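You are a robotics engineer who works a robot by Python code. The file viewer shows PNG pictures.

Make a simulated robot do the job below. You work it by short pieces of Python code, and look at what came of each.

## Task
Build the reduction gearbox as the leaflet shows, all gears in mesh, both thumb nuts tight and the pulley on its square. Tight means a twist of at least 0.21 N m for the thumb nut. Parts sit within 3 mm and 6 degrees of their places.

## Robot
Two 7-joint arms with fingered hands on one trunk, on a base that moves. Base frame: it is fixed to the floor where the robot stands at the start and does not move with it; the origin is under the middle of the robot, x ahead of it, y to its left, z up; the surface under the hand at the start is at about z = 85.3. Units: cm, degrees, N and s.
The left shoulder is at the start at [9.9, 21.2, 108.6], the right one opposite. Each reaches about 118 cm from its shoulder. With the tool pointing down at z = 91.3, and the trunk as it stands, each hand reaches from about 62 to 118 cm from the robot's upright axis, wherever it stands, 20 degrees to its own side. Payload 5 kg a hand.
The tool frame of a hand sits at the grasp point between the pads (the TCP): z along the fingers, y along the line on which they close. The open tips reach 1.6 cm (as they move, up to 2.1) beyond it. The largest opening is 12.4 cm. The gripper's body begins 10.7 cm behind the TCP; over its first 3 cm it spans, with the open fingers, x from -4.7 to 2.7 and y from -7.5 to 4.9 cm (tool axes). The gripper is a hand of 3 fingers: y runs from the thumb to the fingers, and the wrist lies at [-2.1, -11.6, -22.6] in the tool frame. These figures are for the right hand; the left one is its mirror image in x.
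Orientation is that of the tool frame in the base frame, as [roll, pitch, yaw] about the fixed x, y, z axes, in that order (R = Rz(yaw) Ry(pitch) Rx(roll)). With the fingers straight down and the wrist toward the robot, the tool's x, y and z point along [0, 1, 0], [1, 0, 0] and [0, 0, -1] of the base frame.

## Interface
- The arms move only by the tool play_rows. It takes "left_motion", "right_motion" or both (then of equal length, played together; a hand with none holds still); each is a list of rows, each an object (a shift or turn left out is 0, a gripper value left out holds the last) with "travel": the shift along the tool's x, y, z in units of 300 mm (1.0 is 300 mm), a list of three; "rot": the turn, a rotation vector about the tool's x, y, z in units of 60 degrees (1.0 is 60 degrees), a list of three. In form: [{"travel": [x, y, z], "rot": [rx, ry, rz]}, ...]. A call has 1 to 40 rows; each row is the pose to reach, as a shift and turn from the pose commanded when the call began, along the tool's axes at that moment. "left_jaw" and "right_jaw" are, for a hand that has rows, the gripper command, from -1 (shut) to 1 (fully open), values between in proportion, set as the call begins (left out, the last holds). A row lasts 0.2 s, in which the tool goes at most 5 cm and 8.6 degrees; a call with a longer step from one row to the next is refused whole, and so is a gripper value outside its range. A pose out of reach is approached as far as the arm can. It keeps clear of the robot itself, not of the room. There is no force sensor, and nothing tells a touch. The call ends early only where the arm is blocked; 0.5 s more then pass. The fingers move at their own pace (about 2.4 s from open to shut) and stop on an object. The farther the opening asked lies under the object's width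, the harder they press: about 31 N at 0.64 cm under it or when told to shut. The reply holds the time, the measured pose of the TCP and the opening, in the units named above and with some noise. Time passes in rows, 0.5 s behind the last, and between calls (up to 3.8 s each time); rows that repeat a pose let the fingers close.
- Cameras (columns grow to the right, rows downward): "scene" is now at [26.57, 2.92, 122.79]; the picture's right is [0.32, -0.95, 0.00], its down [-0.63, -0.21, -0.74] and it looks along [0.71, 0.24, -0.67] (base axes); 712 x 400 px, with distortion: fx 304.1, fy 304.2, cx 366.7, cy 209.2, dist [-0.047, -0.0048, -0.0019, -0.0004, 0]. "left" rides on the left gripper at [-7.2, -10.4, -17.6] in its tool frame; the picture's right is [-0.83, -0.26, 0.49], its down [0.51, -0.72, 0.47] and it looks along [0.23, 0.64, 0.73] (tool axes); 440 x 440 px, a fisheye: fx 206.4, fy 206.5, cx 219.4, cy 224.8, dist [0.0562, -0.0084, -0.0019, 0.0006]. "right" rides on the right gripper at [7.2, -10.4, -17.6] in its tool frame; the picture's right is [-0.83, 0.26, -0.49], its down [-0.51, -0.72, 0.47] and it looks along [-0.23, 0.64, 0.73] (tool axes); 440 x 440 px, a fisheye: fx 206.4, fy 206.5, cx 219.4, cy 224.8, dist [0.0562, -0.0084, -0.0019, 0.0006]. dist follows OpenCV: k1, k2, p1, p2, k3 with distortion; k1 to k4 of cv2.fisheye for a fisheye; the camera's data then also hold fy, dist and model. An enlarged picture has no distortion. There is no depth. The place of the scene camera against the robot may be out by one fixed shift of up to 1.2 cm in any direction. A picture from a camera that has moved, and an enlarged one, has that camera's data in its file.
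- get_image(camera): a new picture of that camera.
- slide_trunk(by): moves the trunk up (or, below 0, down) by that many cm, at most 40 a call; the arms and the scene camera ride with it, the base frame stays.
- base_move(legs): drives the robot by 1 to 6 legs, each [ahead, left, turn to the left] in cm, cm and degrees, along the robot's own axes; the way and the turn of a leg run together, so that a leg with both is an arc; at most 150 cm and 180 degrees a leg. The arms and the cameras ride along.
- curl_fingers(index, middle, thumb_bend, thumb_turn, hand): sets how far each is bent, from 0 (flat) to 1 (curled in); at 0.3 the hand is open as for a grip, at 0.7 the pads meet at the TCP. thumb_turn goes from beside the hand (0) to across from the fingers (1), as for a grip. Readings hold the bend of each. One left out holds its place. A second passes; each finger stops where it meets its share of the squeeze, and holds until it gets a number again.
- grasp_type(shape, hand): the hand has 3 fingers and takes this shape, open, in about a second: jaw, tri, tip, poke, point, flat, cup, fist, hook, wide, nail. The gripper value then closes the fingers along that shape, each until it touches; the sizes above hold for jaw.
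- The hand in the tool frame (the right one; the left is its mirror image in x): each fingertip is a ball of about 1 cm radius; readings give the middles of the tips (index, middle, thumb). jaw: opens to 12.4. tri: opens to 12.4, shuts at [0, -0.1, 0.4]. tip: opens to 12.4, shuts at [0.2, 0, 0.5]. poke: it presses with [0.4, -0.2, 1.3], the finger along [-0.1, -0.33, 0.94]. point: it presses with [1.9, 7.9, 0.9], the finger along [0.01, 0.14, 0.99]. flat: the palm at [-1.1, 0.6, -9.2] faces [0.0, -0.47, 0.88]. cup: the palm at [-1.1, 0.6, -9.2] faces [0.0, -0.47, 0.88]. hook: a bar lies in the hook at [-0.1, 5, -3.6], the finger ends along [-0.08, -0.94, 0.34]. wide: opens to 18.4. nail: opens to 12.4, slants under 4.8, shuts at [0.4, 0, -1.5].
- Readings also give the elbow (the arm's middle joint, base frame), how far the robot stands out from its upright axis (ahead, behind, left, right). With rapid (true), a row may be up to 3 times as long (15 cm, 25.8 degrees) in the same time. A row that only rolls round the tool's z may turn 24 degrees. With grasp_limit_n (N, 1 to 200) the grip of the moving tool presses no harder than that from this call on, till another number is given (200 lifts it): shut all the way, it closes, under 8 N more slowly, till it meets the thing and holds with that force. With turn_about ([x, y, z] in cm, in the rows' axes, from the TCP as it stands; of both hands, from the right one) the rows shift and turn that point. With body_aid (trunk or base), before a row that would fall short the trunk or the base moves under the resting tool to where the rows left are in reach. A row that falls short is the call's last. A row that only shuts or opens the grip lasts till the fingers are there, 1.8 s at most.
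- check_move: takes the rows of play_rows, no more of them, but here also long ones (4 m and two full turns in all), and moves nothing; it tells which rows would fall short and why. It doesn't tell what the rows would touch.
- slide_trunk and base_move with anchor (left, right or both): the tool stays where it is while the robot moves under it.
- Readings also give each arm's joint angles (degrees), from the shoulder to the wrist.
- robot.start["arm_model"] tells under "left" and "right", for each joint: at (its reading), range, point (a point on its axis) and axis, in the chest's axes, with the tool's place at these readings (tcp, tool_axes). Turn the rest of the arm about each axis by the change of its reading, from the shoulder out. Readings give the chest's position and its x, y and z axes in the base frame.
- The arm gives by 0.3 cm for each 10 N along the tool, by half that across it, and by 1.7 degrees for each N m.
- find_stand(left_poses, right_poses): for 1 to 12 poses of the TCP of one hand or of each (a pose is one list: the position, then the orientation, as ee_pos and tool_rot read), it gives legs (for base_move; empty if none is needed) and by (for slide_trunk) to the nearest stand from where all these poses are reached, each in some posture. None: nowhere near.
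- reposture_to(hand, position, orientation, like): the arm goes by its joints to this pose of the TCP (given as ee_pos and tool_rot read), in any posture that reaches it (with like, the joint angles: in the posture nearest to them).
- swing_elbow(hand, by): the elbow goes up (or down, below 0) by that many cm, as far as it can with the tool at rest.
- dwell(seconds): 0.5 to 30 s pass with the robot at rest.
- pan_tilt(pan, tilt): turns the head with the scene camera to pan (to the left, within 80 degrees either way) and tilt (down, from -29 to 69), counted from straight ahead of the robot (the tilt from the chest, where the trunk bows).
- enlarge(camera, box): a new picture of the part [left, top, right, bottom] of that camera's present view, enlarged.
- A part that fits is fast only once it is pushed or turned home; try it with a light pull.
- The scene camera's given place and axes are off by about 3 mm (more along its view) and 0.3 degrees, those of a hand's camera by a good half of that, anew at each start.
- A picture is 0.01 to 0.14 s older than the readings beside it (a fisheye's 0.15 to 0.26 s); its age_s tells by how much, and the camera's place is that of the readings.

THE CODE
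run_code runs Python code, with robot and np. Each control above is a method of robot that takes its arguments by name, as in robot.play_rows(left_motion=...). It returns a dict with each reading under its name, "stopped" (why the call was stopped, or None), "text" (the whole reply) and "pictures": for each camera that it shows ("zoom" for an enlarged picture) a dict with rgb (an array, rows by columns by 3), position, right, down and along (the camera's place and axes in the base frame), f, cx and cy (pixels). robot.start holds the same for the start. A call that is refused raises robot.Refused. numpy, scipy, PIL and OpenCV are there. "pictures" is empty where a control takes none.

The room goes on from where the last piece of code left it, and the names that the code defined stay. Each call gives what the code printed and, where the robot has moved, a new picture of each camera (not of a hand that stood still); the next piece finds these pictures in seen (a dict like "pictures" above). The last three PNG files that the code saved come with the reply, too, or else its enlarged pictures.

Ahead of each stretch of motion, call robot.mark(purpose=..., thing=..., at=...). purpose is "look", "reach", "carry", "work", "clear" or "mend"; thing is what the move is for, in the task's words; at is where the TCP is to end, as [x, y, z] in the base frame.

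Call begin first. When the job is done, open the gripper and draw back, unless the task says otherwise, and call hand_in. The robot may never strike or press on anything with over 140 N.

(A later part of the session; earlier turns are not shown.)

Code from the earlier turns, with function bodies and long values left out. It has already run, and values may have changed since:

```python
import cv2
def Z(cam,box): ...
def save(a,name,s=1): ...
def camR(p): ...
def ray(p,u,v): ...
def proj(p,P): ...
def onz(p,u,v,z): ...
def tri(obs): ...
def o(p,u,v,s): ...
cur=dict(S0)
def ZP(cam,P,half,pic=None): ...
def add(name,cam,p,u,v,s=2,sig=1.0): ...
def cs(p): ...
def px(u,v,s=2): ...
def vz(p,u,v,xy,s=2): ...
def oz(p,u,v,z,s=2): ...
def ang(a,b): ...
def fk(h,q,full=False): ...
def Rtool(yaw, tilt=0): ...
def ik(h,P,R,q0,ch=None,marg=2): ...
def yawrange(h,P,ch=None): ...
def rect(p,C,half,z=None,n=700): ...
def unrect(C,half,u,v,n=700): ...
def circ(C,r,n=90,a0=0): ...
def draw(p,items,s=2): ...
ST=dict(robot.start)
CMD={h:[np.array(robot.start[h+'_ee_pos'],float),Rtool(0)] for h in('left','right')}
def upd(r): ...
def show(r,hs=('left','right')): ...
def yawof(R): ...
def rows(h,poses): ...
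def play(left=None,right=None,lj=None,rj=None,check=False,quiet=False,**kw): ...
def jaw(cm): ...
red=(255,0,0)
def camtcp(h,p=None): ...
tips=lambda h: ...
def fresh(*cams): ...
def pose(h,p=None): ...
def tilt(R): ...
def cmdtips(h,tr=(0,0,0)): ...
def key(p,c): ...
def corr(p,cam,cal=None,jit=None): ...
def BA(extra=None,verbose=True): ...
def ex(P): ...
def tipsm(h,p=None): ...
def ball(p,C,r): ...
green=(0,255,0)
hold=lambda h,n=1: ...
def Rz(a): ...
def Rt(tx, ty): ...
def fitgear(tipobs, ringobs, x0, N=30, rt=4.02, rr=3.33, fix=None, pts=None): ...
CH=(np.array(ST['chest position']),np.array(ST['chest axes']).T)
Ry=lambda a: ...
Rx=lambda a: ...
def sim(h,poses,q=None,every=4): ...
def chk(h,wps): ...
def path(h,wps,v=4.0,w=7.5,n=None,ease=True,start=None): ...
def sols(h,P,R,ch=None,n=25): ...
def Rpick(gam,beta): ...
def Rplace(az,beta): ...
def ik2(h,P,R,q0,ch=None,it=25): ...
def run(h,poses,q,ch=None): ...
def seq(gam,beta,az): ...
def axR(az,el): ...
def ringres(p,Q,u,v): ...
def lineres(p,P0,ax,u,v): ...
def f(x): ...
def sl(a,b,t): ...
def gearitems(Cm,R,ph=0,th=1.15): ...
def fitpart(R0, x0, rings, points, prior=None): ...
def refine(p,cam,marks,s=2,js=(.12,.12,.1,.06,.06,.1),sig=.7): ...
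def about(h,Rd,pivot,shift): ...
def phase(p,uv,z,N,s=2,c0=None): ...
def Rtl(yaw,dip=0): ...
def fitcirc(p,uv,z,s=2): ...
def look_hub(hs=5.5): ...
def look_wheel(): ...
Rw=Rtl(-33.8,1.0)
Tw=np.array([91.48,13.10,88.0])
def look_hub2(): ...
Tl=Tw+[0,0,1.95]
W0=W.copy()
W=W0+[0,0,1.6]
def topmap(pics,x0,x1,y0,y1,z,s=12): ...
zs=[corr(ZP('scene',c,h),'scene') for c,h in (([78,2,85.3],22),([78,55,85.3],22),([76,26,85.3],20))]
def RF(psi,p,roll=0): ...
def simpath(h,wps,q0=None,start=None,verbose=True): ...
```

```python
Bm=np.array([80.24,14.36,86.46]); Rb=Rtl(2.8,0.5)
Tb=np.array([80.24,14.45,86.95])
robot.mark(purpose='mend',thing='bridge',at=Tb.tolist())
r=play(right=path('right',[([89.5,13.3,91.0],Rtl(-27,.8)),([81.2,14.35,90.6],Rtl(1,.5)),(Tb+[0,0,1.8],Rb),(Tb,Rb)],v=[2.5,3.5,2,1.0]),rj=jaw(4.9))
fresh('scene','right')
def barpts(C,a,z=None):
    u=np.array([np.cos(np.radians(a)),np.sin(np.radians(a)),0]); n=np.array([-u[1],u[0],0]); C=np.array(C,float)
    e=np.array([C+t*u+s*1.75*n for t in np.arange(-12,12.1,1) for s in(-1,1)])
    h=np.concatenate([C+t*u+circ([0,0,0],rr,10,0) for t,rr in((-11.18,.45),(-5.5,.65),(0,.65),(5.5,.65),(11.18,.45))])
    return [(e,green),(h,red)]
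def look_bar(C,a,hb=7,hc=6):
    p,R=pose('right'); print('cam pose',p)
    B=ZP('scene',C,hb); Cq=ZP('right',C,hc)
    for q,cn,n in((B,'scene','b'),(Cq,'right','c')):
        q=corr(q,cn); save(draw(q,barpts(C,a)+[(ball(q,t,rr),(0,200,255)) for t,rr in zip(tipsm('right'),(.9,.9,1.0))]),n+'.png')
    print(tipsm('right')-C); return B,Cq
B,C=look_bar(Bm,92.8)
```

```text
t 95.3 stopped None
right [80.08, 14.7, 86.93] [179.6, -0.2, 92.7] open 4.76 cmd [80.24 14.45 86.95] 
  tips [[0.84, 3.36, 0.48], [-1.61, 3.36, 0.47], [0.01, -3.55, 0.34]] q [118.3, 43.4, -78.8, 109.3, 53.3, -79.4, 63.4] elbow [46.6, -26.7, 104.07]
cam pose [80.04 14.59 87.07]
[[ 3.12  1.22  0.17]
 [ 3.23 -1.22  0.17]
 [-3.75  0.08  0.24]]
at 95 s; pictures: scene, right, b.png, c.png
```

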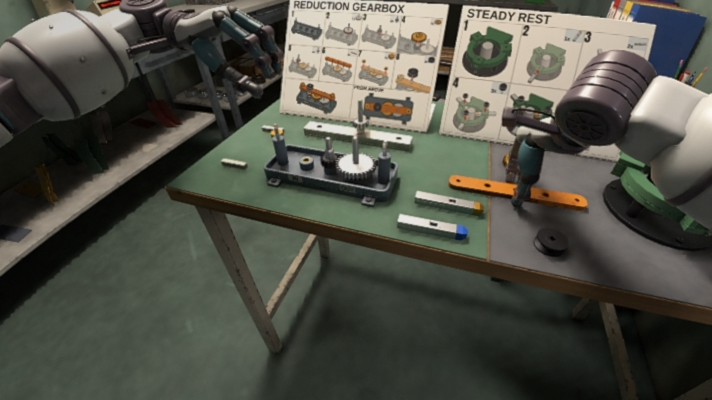

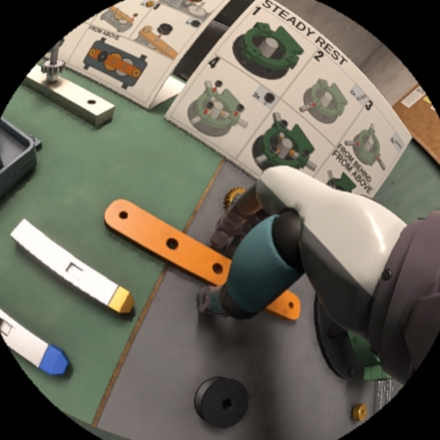

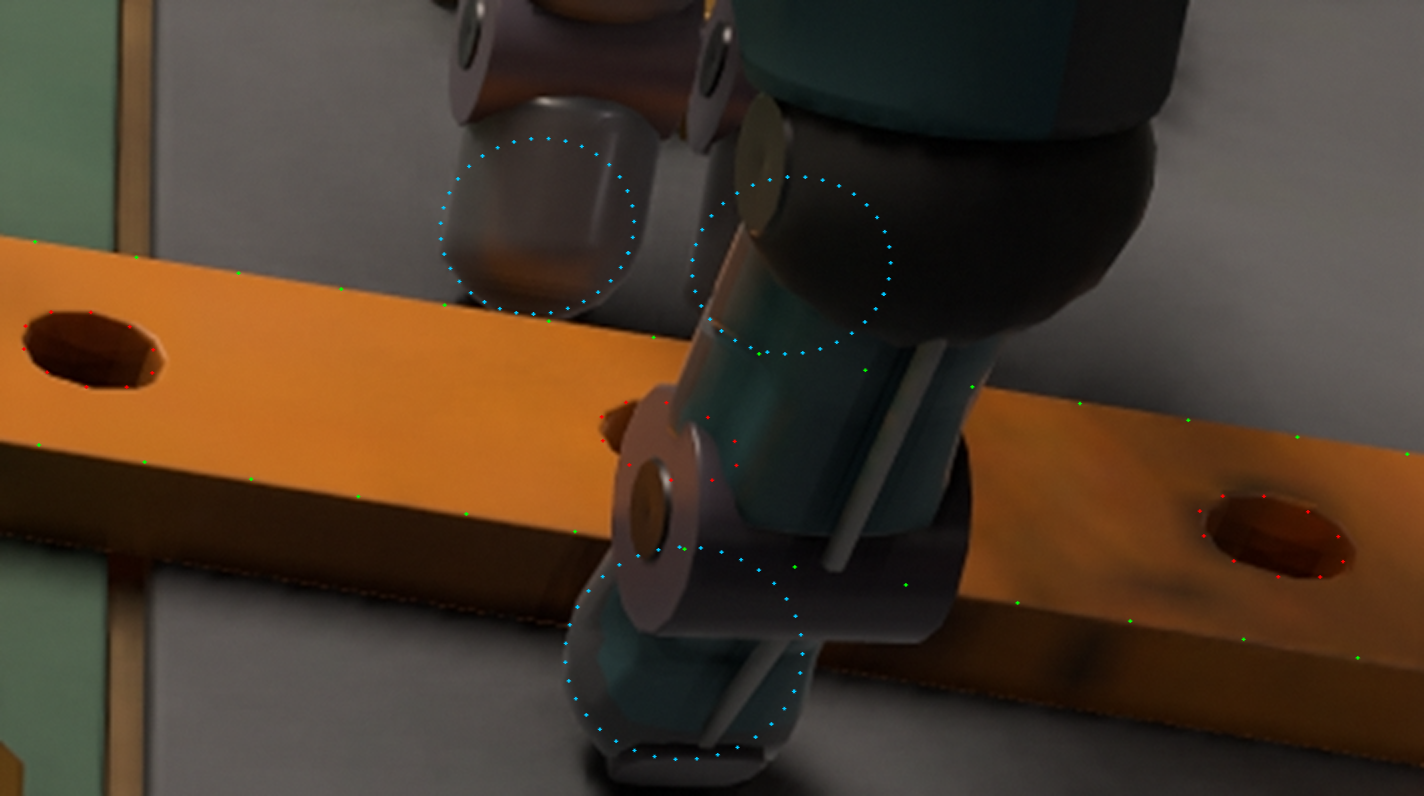

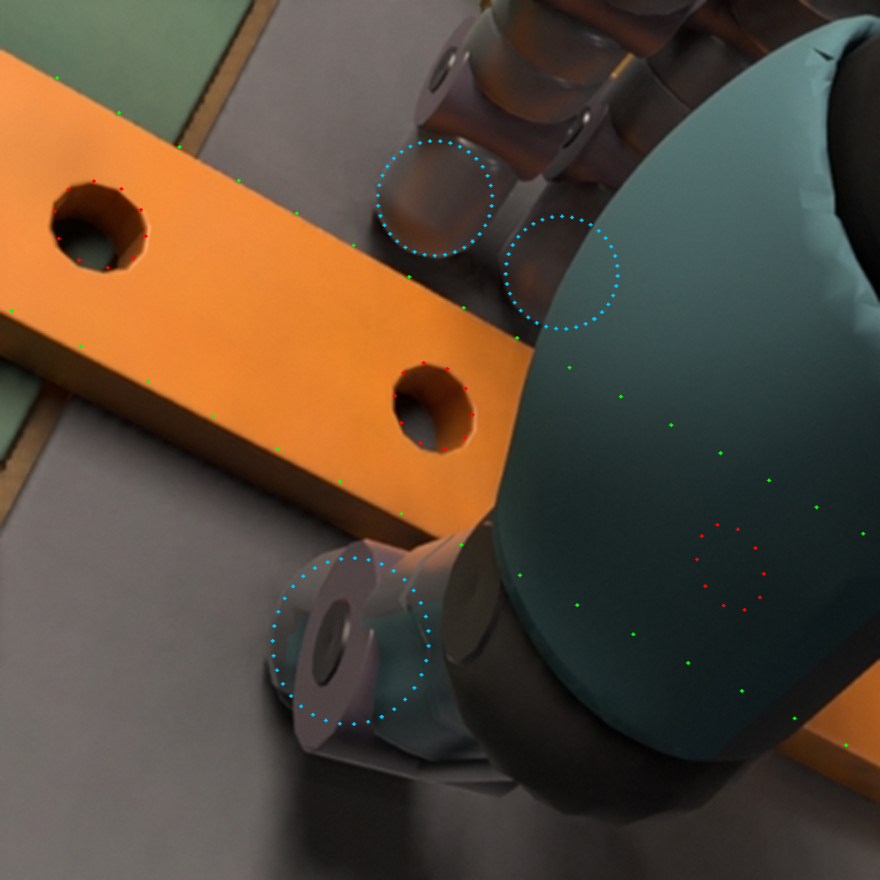

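```python
Tb=np.array([80.33,14.40,86.80])
r=play(right=path('right',[(Tb,Rb)],n=2)+[(Tb,Rb)]*3,rj=jaw(2.5))
print(ST['right_bend'])
fresh('scene','right'); B,C=look_bar(Bm,92.8)
```

```text
t 97.7 stopped None
right [80.11, 14.74, 86.94] [179.6, -0.3, 92.7] open 2.95 cmd [80.33 14.4  86.8 ] 
  tips [[0.82, 2.23, 0.44], [-1.61, 2.36, 0.34], [-0.03, -2.67, 0.22]] q [118.2, 43.3, -78.8, 109.2, 53.4, -79.3, 63.2] elbow [46.6, -26.48, 104.32]
[0.62, 0.61, 0.59, 1.0]
cam pose [80.07 14.63 87.08]
[[ 2.02  1.2   0.21]
 [ 2.26 -1.22  0.29]
 [-2.84  0.11  0.38]]
at 98 s; pictures: scene, right, b.png, c.png
```

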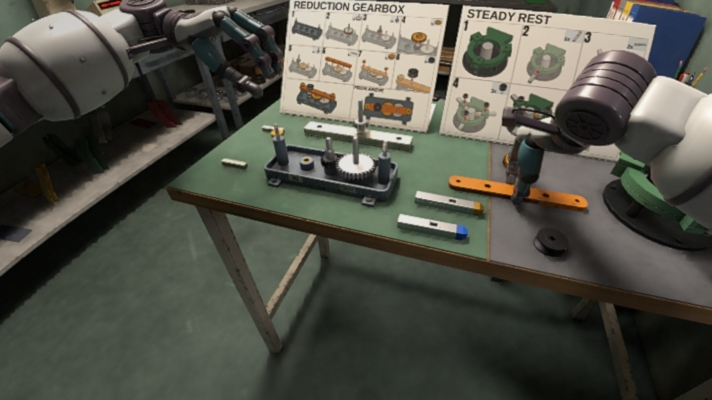

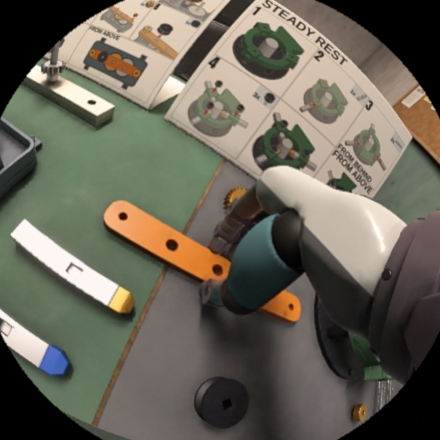

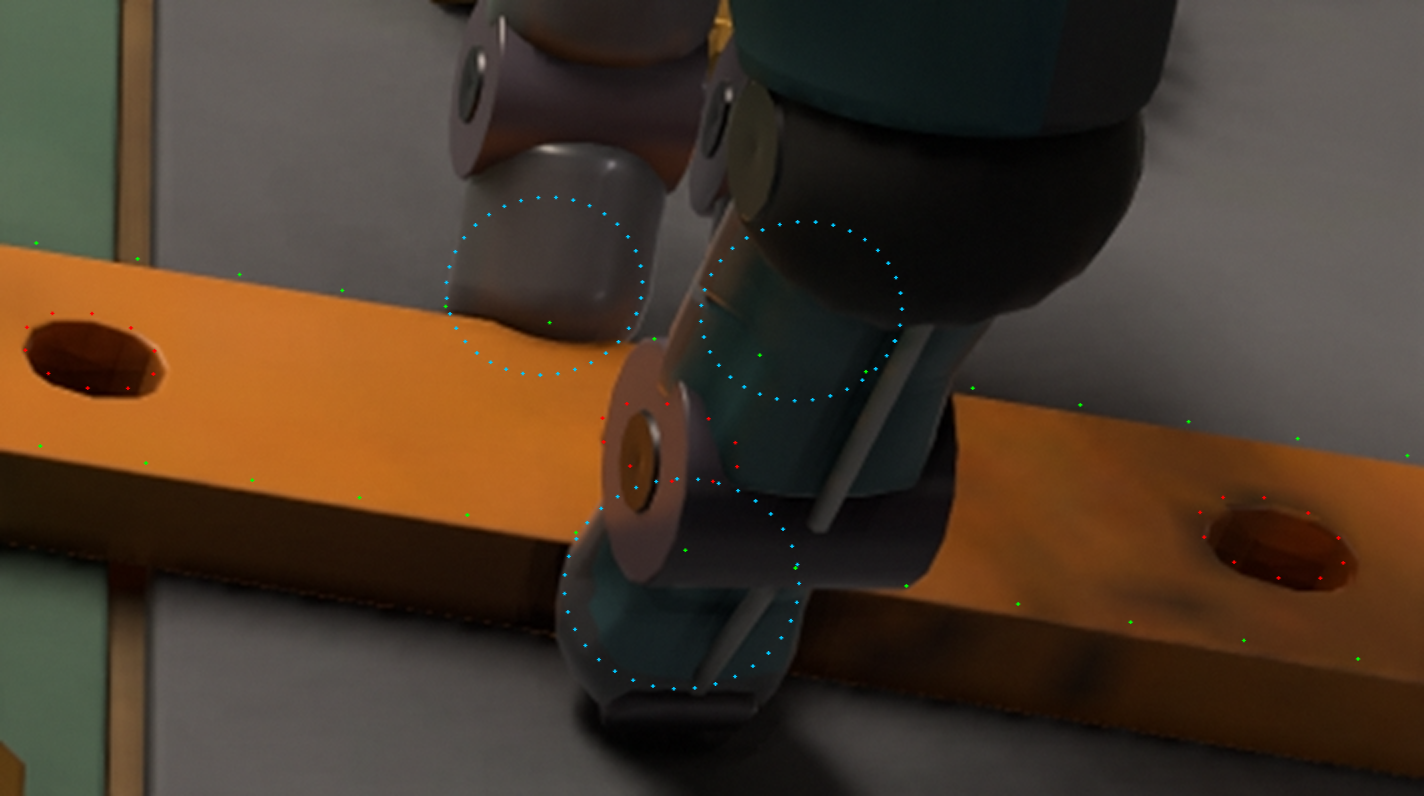

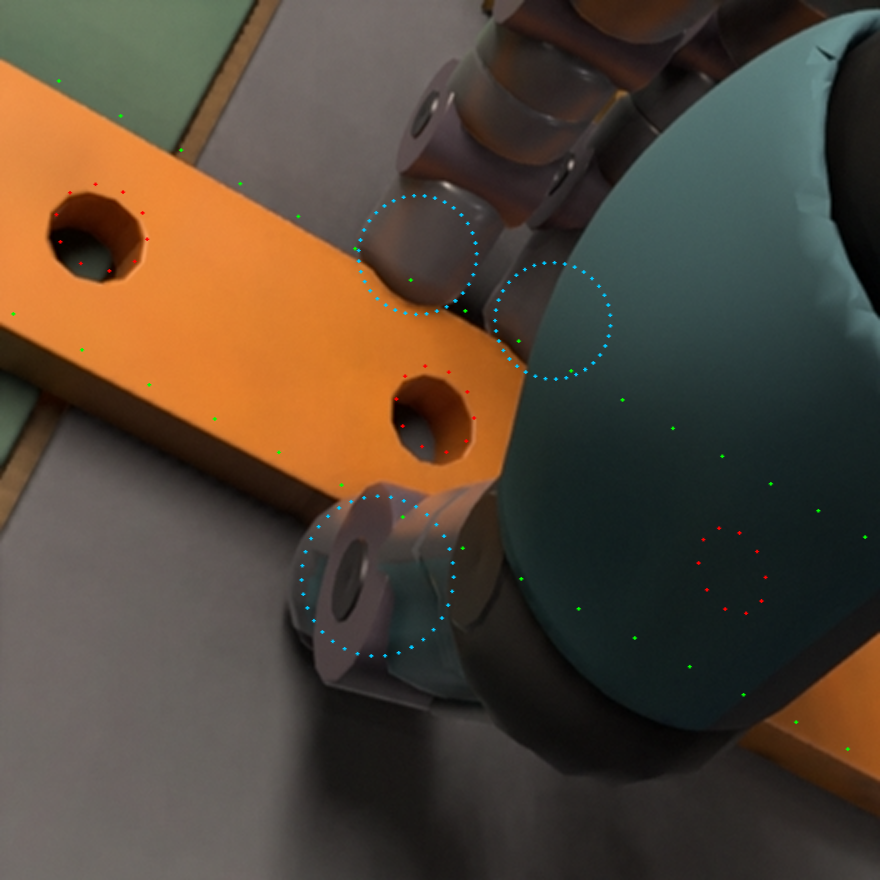

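```python
Tl=np.array([80.2,14.55,87.7])
robot.mark(purpose='carry',thing='bridge',at=Tl.tolist())
r=play(right=path('right',[(Tl,Rb)],n=4))
print(ST['right_bend'])
fresh('scene','right'); B,C=look_bar(Bm+[-.2,0,.7],92.8,15,9)
```

```text
t 98.8 stopped None
right [80.22, 14.57, 87.66] [179.5, -0.2, 92.7] open 2.97 cmd [80.2  14.55 87.7 ] 
  tips [[0.83, 2.35, 0.38], [-1.61, 2.36, 0.34], [-0.03, -2.67, 0.22]] q [118.6, 43.2, -78.4, 109.2, 53.7, -80.0, 63.2] elbow [46.95, -26.22, 104.37]
[0.62, 0.61, 0.59, 1.0]
cam pose [80.16 14.61 87.67]
[[ 2.44  1.18  0.16]
 [ 2.56 -1.25  0.18]
 [-2.54  0.1   0.25]]
at 99 s; pictures: scene, right, b.png, c.png
```

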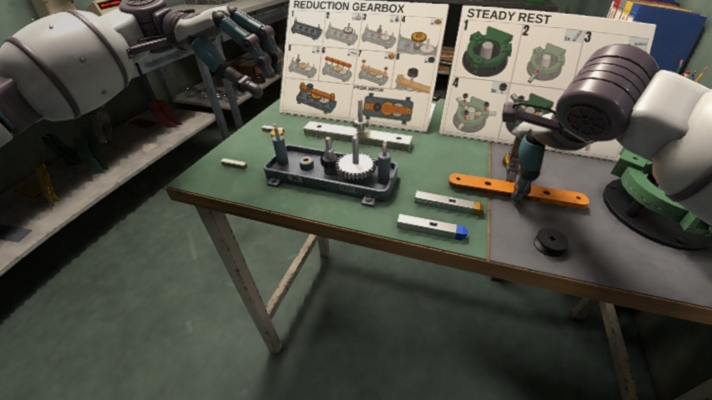

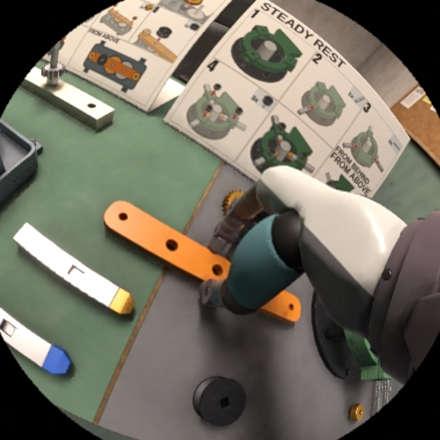

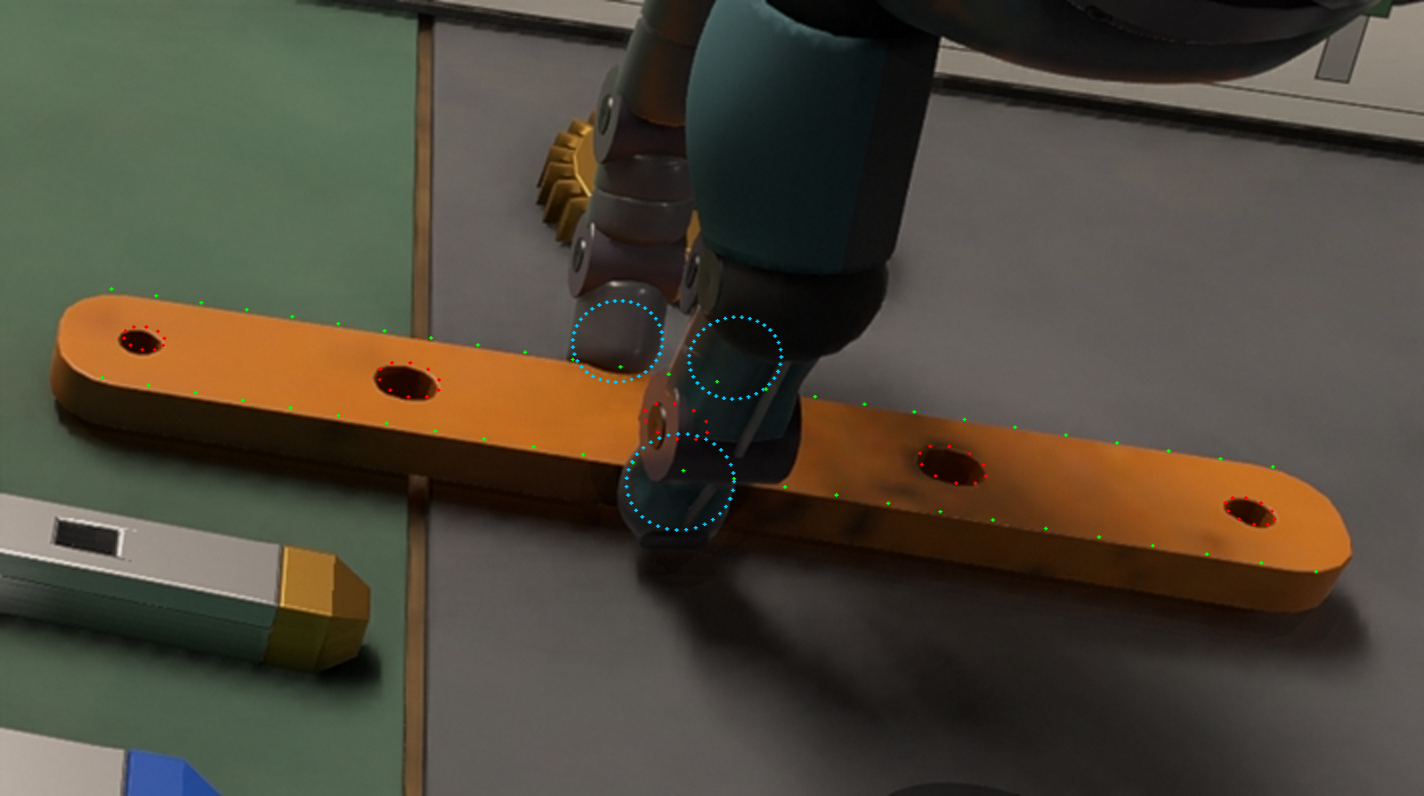

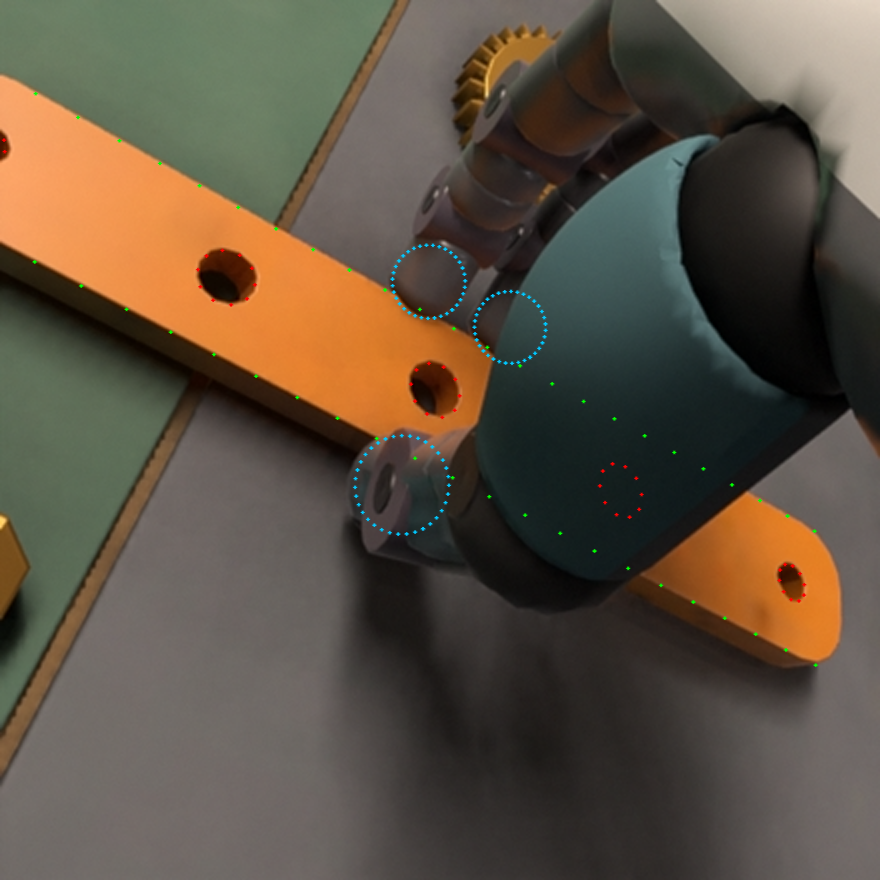

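```python
Rb2=Rtl(0.8,0.5); Tb2=np.array([85.3,32.7,86.92])
robot.mark(purpose='mend',thing='bridge',at=Tb2.tolist())
r=play(right=path('right',[([82.6,17.5,87.8],Rtl(2,.5)),([84.8,24,87.8],Rb2),([85.3,31.5,87.7],Rb2),(Tb2+[0,0,.35],Rb2),(Tb2,Rb2)],v=[2.5,3,2.5,1.0,.4]))
fresh('scene','right'); Bm=np.array([85.15,32.55,86.46]); B,C=look_bar(Bm,90.8,17,12)
```

```text
t 101.2 stopped None
right [85.41, 32.69, 86.99] [179.4, -0.1, 90.9] open 2.97 cmd [85.3  32.7  86.92] 
  tips [[0.83, 2.35, 0.38], [-1.61, 2.36, 0.34], [-0.03, -2.67, 0.22]] q [120.2, 20.8, -81.1, 92.3, 49.5, -83.4, 69.6] elbow [55.51, -9.94, 104.45]
cam pose [85.24 32.76 87.05]
[[ 2.43  1.08  0.24]
 [ 2.48 -1.36  0.27]
 [-2.58  0.14  0.35]]
at 101 s; pictures: scene, right, b.png, c.png
```

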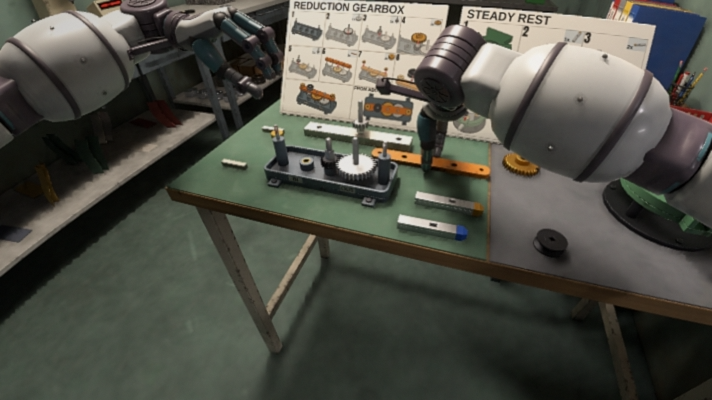

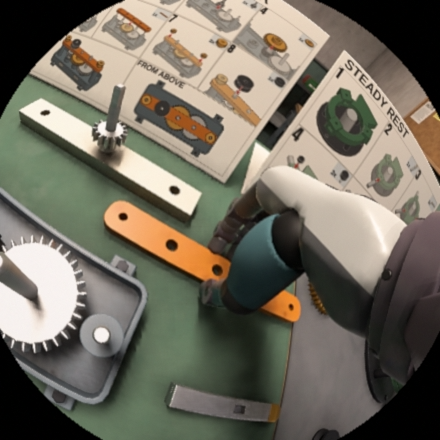

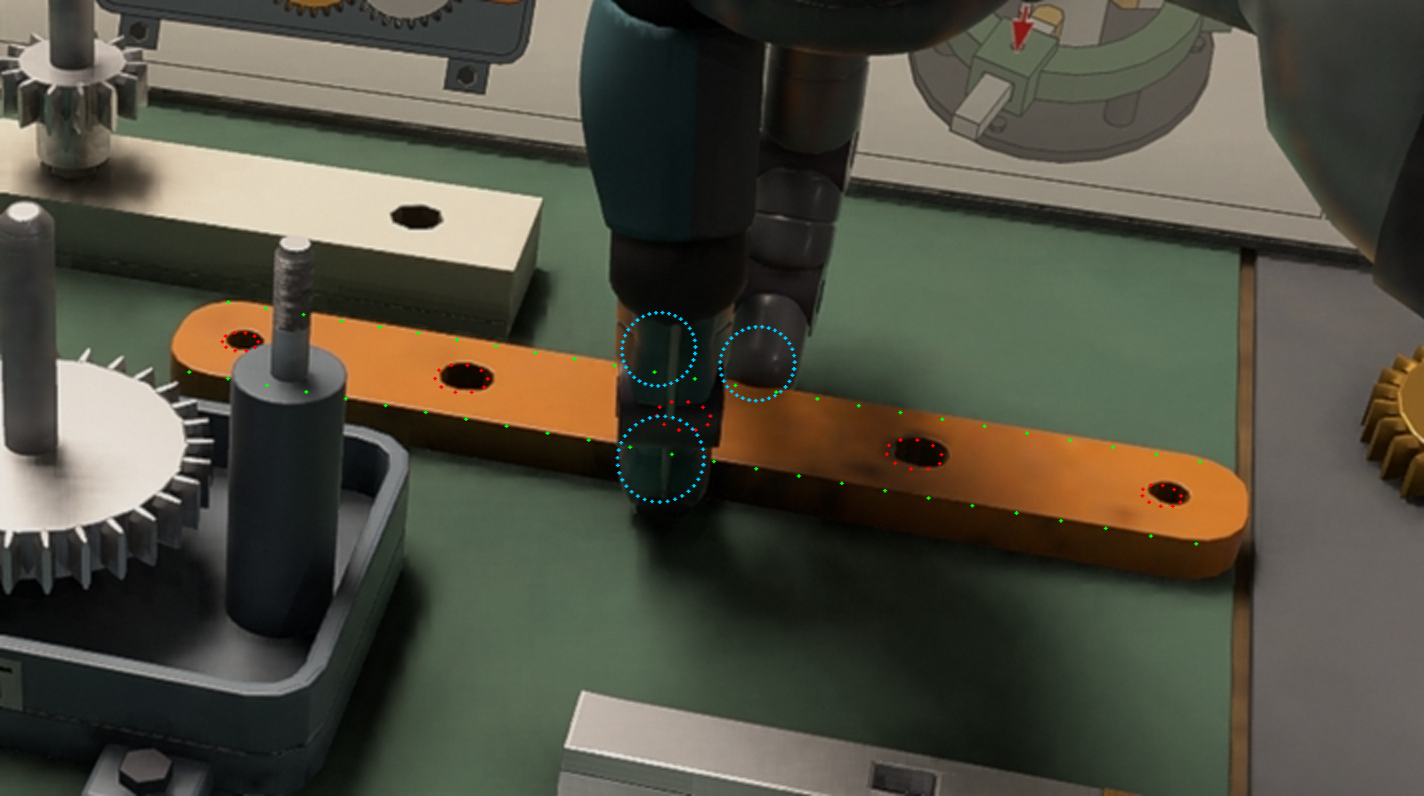

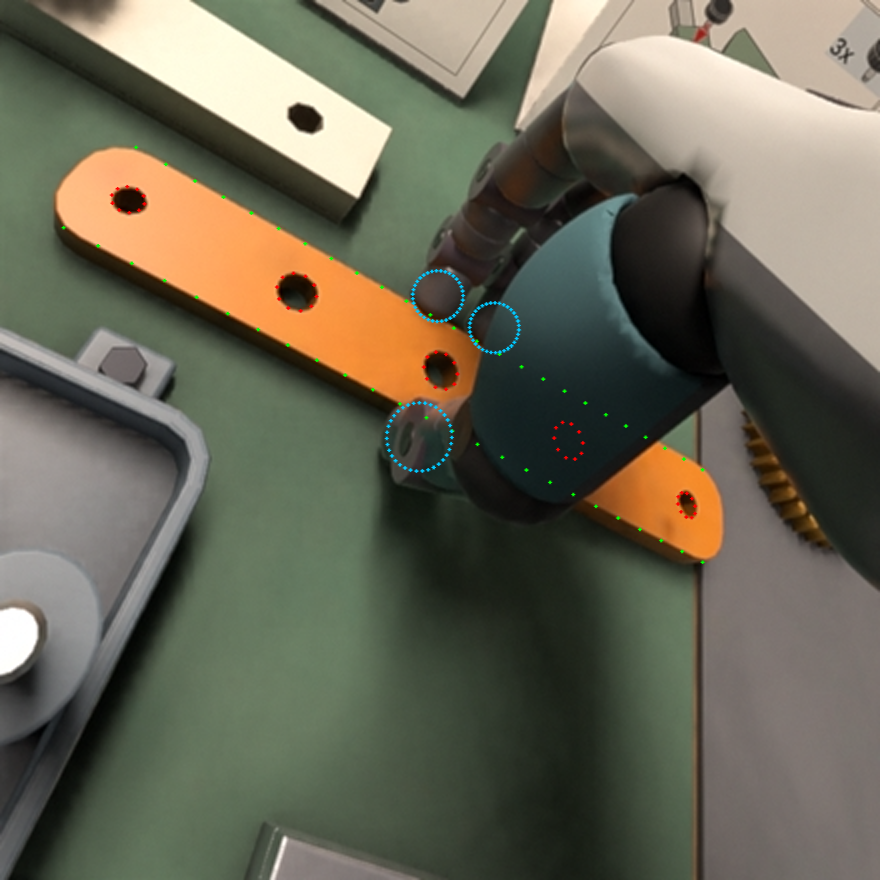

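```python
A1=ZP('scene',[91.3,13,86.5],6.5); save(A1['rgb'],'a.png',2)
A2=ZP('scene',[67,15.5,85.5],12); save(A2['rgb'],'b.png',2)
```

```text
at 101 s; pictures: a.png, b.png
```

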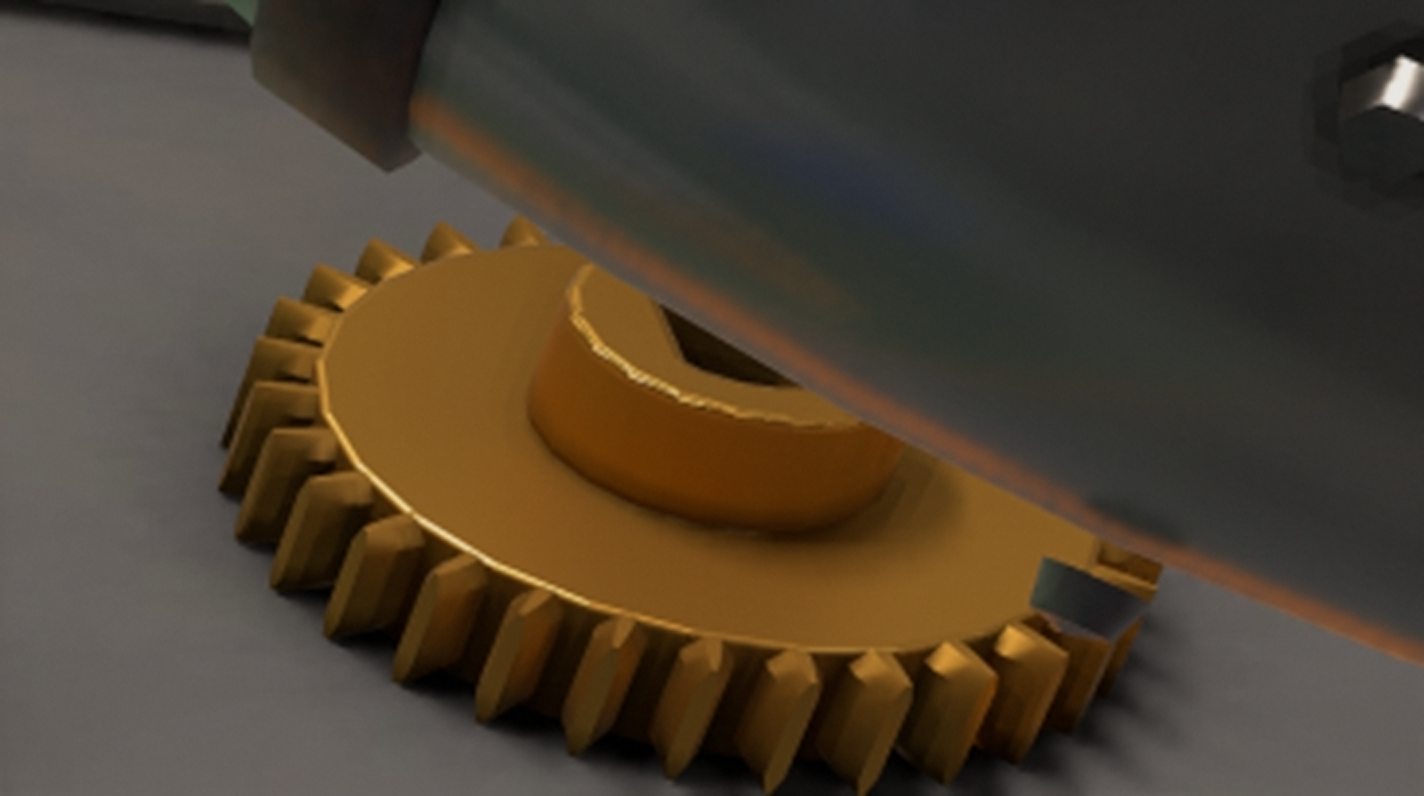

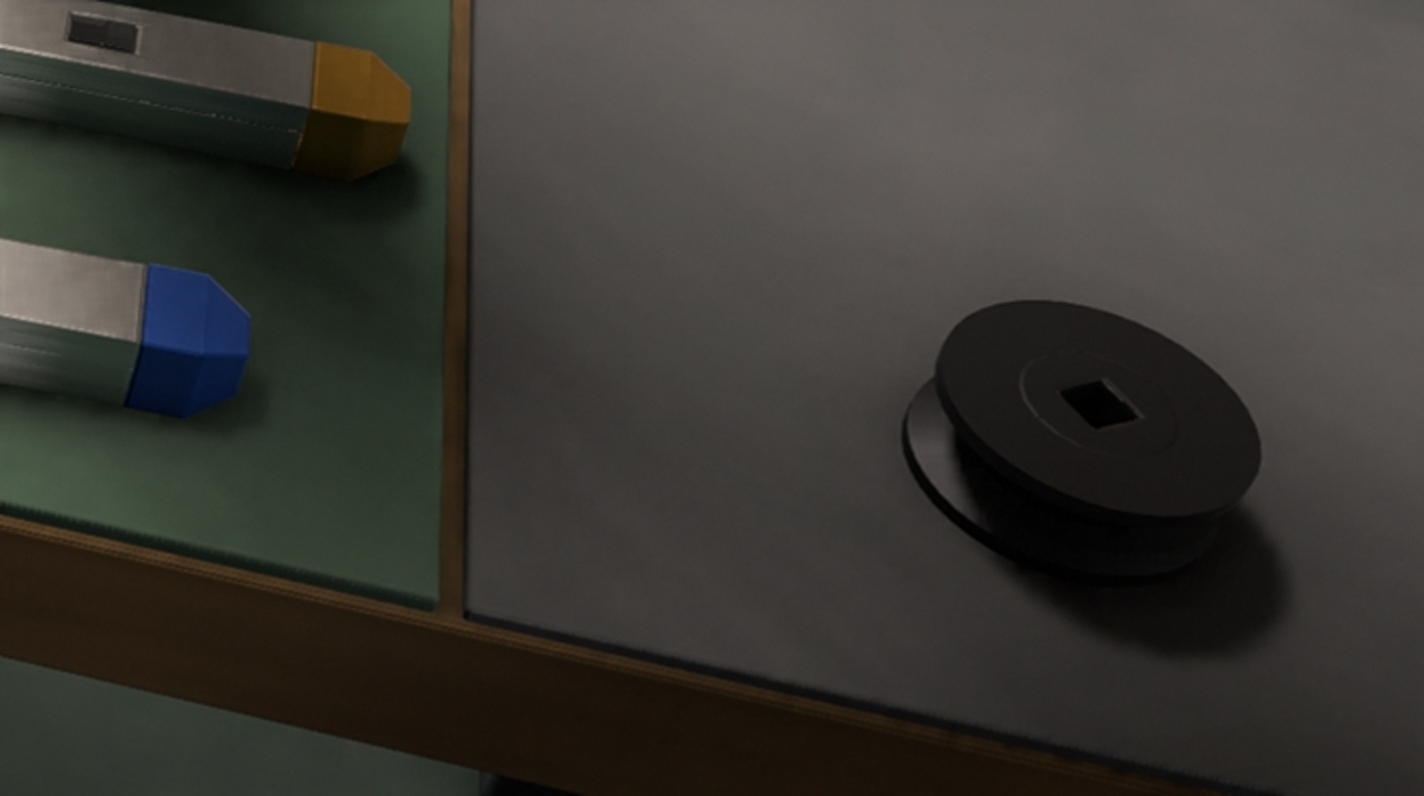

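```python
a=corr(A1,'scene'); b=corr(A2,'scene')
print('wheel',fitcirc(a,[(320,370),(328,415),(360,468),(410,512),(490,563),(590,603),(700,634),(810,649),(900,650),(990,632),(340,320),(400,272),(480,249)],86.52))
print('hub',fitcirc(a,[(572,300),(580,325),(620,368),(680,398),(740,415),(800,423),(850,420),(585,270)],87.75))
print('orange tip',oz(b,355,180,85.27),oz(b,403,152,85.7),oz(b,410,122,86.3),'blue',oz(b,188,416,85.27),oz(b,242,385,85.7))
print('pulley',fitcirc(b,[(938,372),(960,320),(1040,300),(1140,322),(1225,378),(1260,450),(1225,503),(1140,515),(1050,487),(975,437)],87.06))
print('mat edge',[oz(b,*q,85.27) for q in [(0,502),(435,600),(468,612),(800,688),(1250,789)]])
print('wood edge',[oz(b,*q,85.0) for q in [(0,522),(450,625),(800,708),(1180,795)]])
print('underside',[vz(b,*q,[61.2,y_]) for q,y_ in [((0,656),26.5),((480,770),18.5)]])
```

```text
wheel (array([91.4 , 12.66,  3.42]), array([-0.01, -0.01,  0.02,  0.  ,  0.02, -0.02,  0.  ,  0.  ,  0.02,
       -0.02, -0.03,  0.01,  0.02]))
hub (array([91.25, 12.73,  1.52]), array([-0.01, -0.02,  0.01,  0.01, -0.  ,  0.01, -0.01,  0.01]))
orange tip [71.66 20.83 85.27] [72.23 20.1  85.7 ] [72.41 20.13 86.3 ] blue [64.6  23.24 85.27] [65.2  22.48 85.7 ]
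pulley (array([67.87,  9.21,  2.42]), array([ 0.01, -0.03, -0.04,  0.03,  0.04, -0.02, -0.03,  0.01, -0.01,
        0.03]))
mat edge [array([61.62, 26.05, 85.27]), array([61.77, 19.05, 85.27]), array([61.68, 18.53, 85.27]), array([61.77, 13.51, 85.27]), array([61.92,  7.06, 85.27])]
wood edge [array([61.42, 25.98, 85.  ]), array([61.56, 18.74, 85.  ]), array([61.6 , 13.43, 85.  ]), array([61.7 ,  7.96, 85.  ])]
underside [(np.float64(81.95), -1.07), (np.float64(82.4), -0.97)]
at 101 s; pictures: none, as the robot has not moved
```

```python
W=np.array([91.38,12.68,86.27]); Rw=Rtl(5,0.8)
Tw=W*[1,1,0]+[0,0,88.15]+0.27*Rw[:,0]*[1,1,0]+[-0.05,-0.05,0]
robot.mark(purpose='reach',thing='brass wheel',at=Tw.tolist())
r=play(right=hold('right',2)+path('right',[(Tb2+[0,-.2,2.0],Rb2),([86.5,28,90.6],Rtl(1.5,.5)),([90.9,15,90.9],Rw),(Tw+[0,0,1.7],Rw),(Tw,Rw)],v=[1.5,3,4,2,.9]),rj=jaw(4.3))
fresh('scene','right'); B,C=look_hub2()
```

```text
t 105.2 stopped None
right [91.29, 12.91, 88.11] [179.4, 0.2, 95.0] open 4.46 cmd [91.31 12.9  88.15] 
  tips [[0.91, 3.08, 0.54], [-1.65, 2.98, 0.49], [0.05, -3.25, 0.26]] q [119.0, 37.1, -77.3, 90.1, 56.3, -72.7, 49.1] elbow [49.77, -22.31, 104.43]
cam pose [91.17 12.98 88.22]
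[[ 2.79  1.46  1.44]
 [ 2.91 -1.1   1.49]
 [-3.45  0.07  1.65]] [3.15 3.1  3.45] [ 27.7  -20.66 178.82]
at 105 s; pictures: scene, right, b.png, c.png
```

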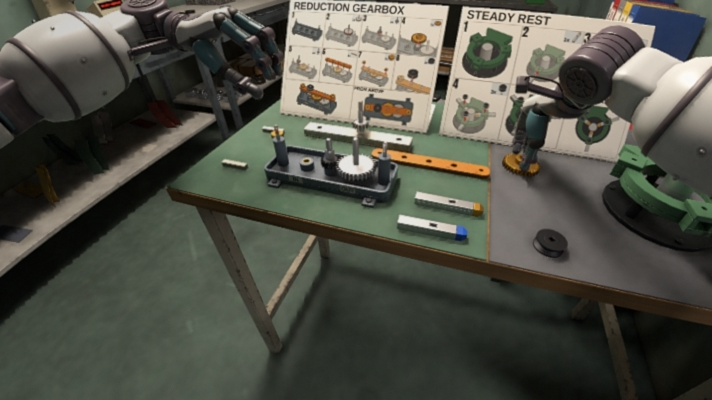

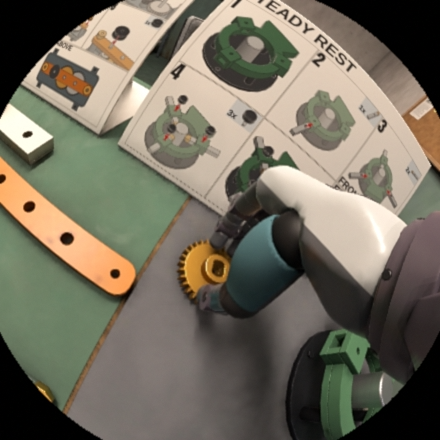

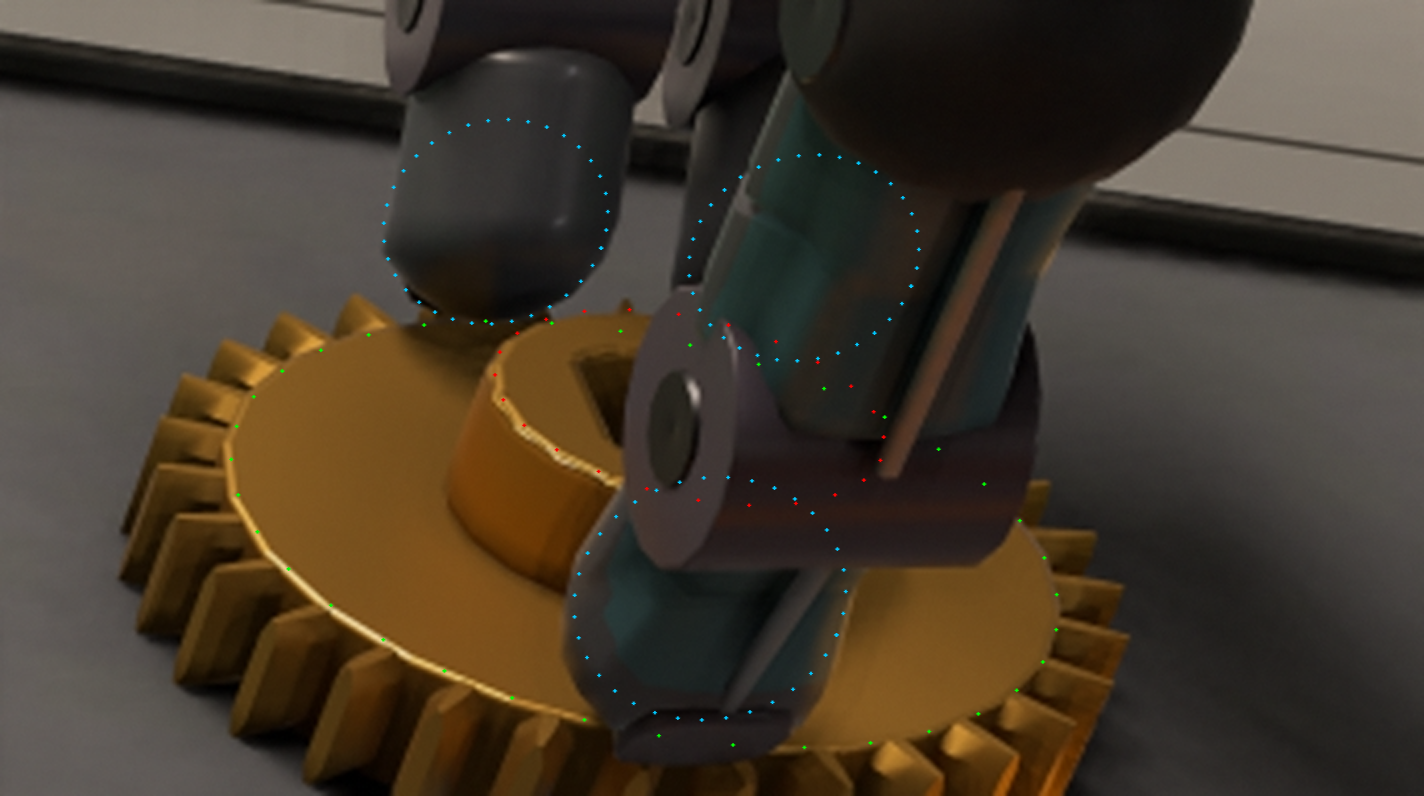

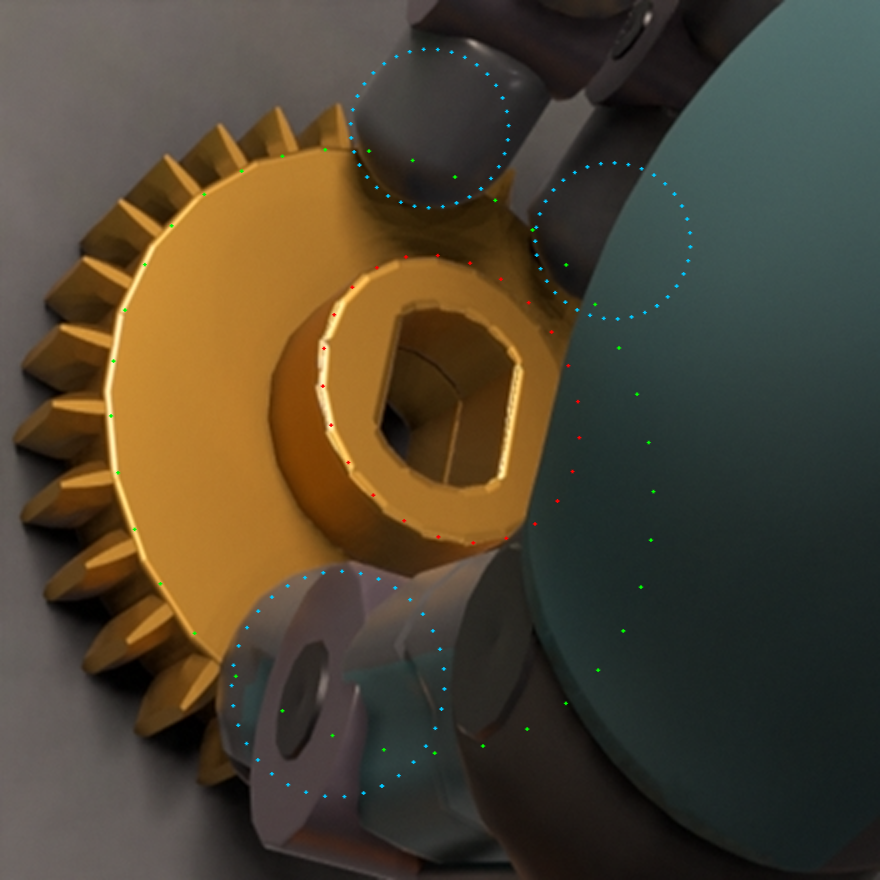

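```python
c=corr(C,'right')
for p_,q_ in (((376,425),(402,315)),((501,478),(520,367))):
    d=oz(c,*q_,87.72)-oz(c,*p_,87.72); print('slot',np.degrees(np.arctan2(d[1],d[0])))
def Tof(xy,yaw,z=88.17):
    R=Rtl(yaw,0.8); return (np.array([xy[0],xy[1],z])+0.27*R[:,0]*[1,1,0]+[-0.03,-0.08,0],R)
robot.mark(purpose='mend',thing='brass wheel',at=Tof((76.5,14.6),-20)[0].tolist())
r=play(right=hold('right',4)+path('right',[Tof((88,12.9),0),Tof((81,13.8),-13),Tof((76.5,14.6),-20)],v=[1.3,1.8,1.6]),rj=jaw(2.3))
W=np.array([76.5,14.6,86.27])
fresh('scene','right'); B,C=look_hub2()
```

```text
slot 9.519584229686647
slot 10.630991557689372
t 109.3 stopped None
right [76.81, 14.52, 89.12] [177.7, 0.2, 70.0] open 2.34 cmd [76.56 14.77 88.17] 
  tips [[0.83, 2.26, 0.48], [-1.58, 2.54, 0.6], [0.04, -2.17, 0.35]] q [120.0, 39.6, -79.1, 114.0, 48.7, -98.9, 87.4] elbow [48.97, -23.89, 104.88]
cam pose [76.67 14.63 88.93]
[[ 2.59  0.03  2.26]
 [ 2.03 -2.33  2.16]
 [-1.84  0.81  2.24]] [2.59 3.09 2.01] [  0.68 -48.97 156.29]
at 110 s; pictures: scene, right, b.png, c.png
```

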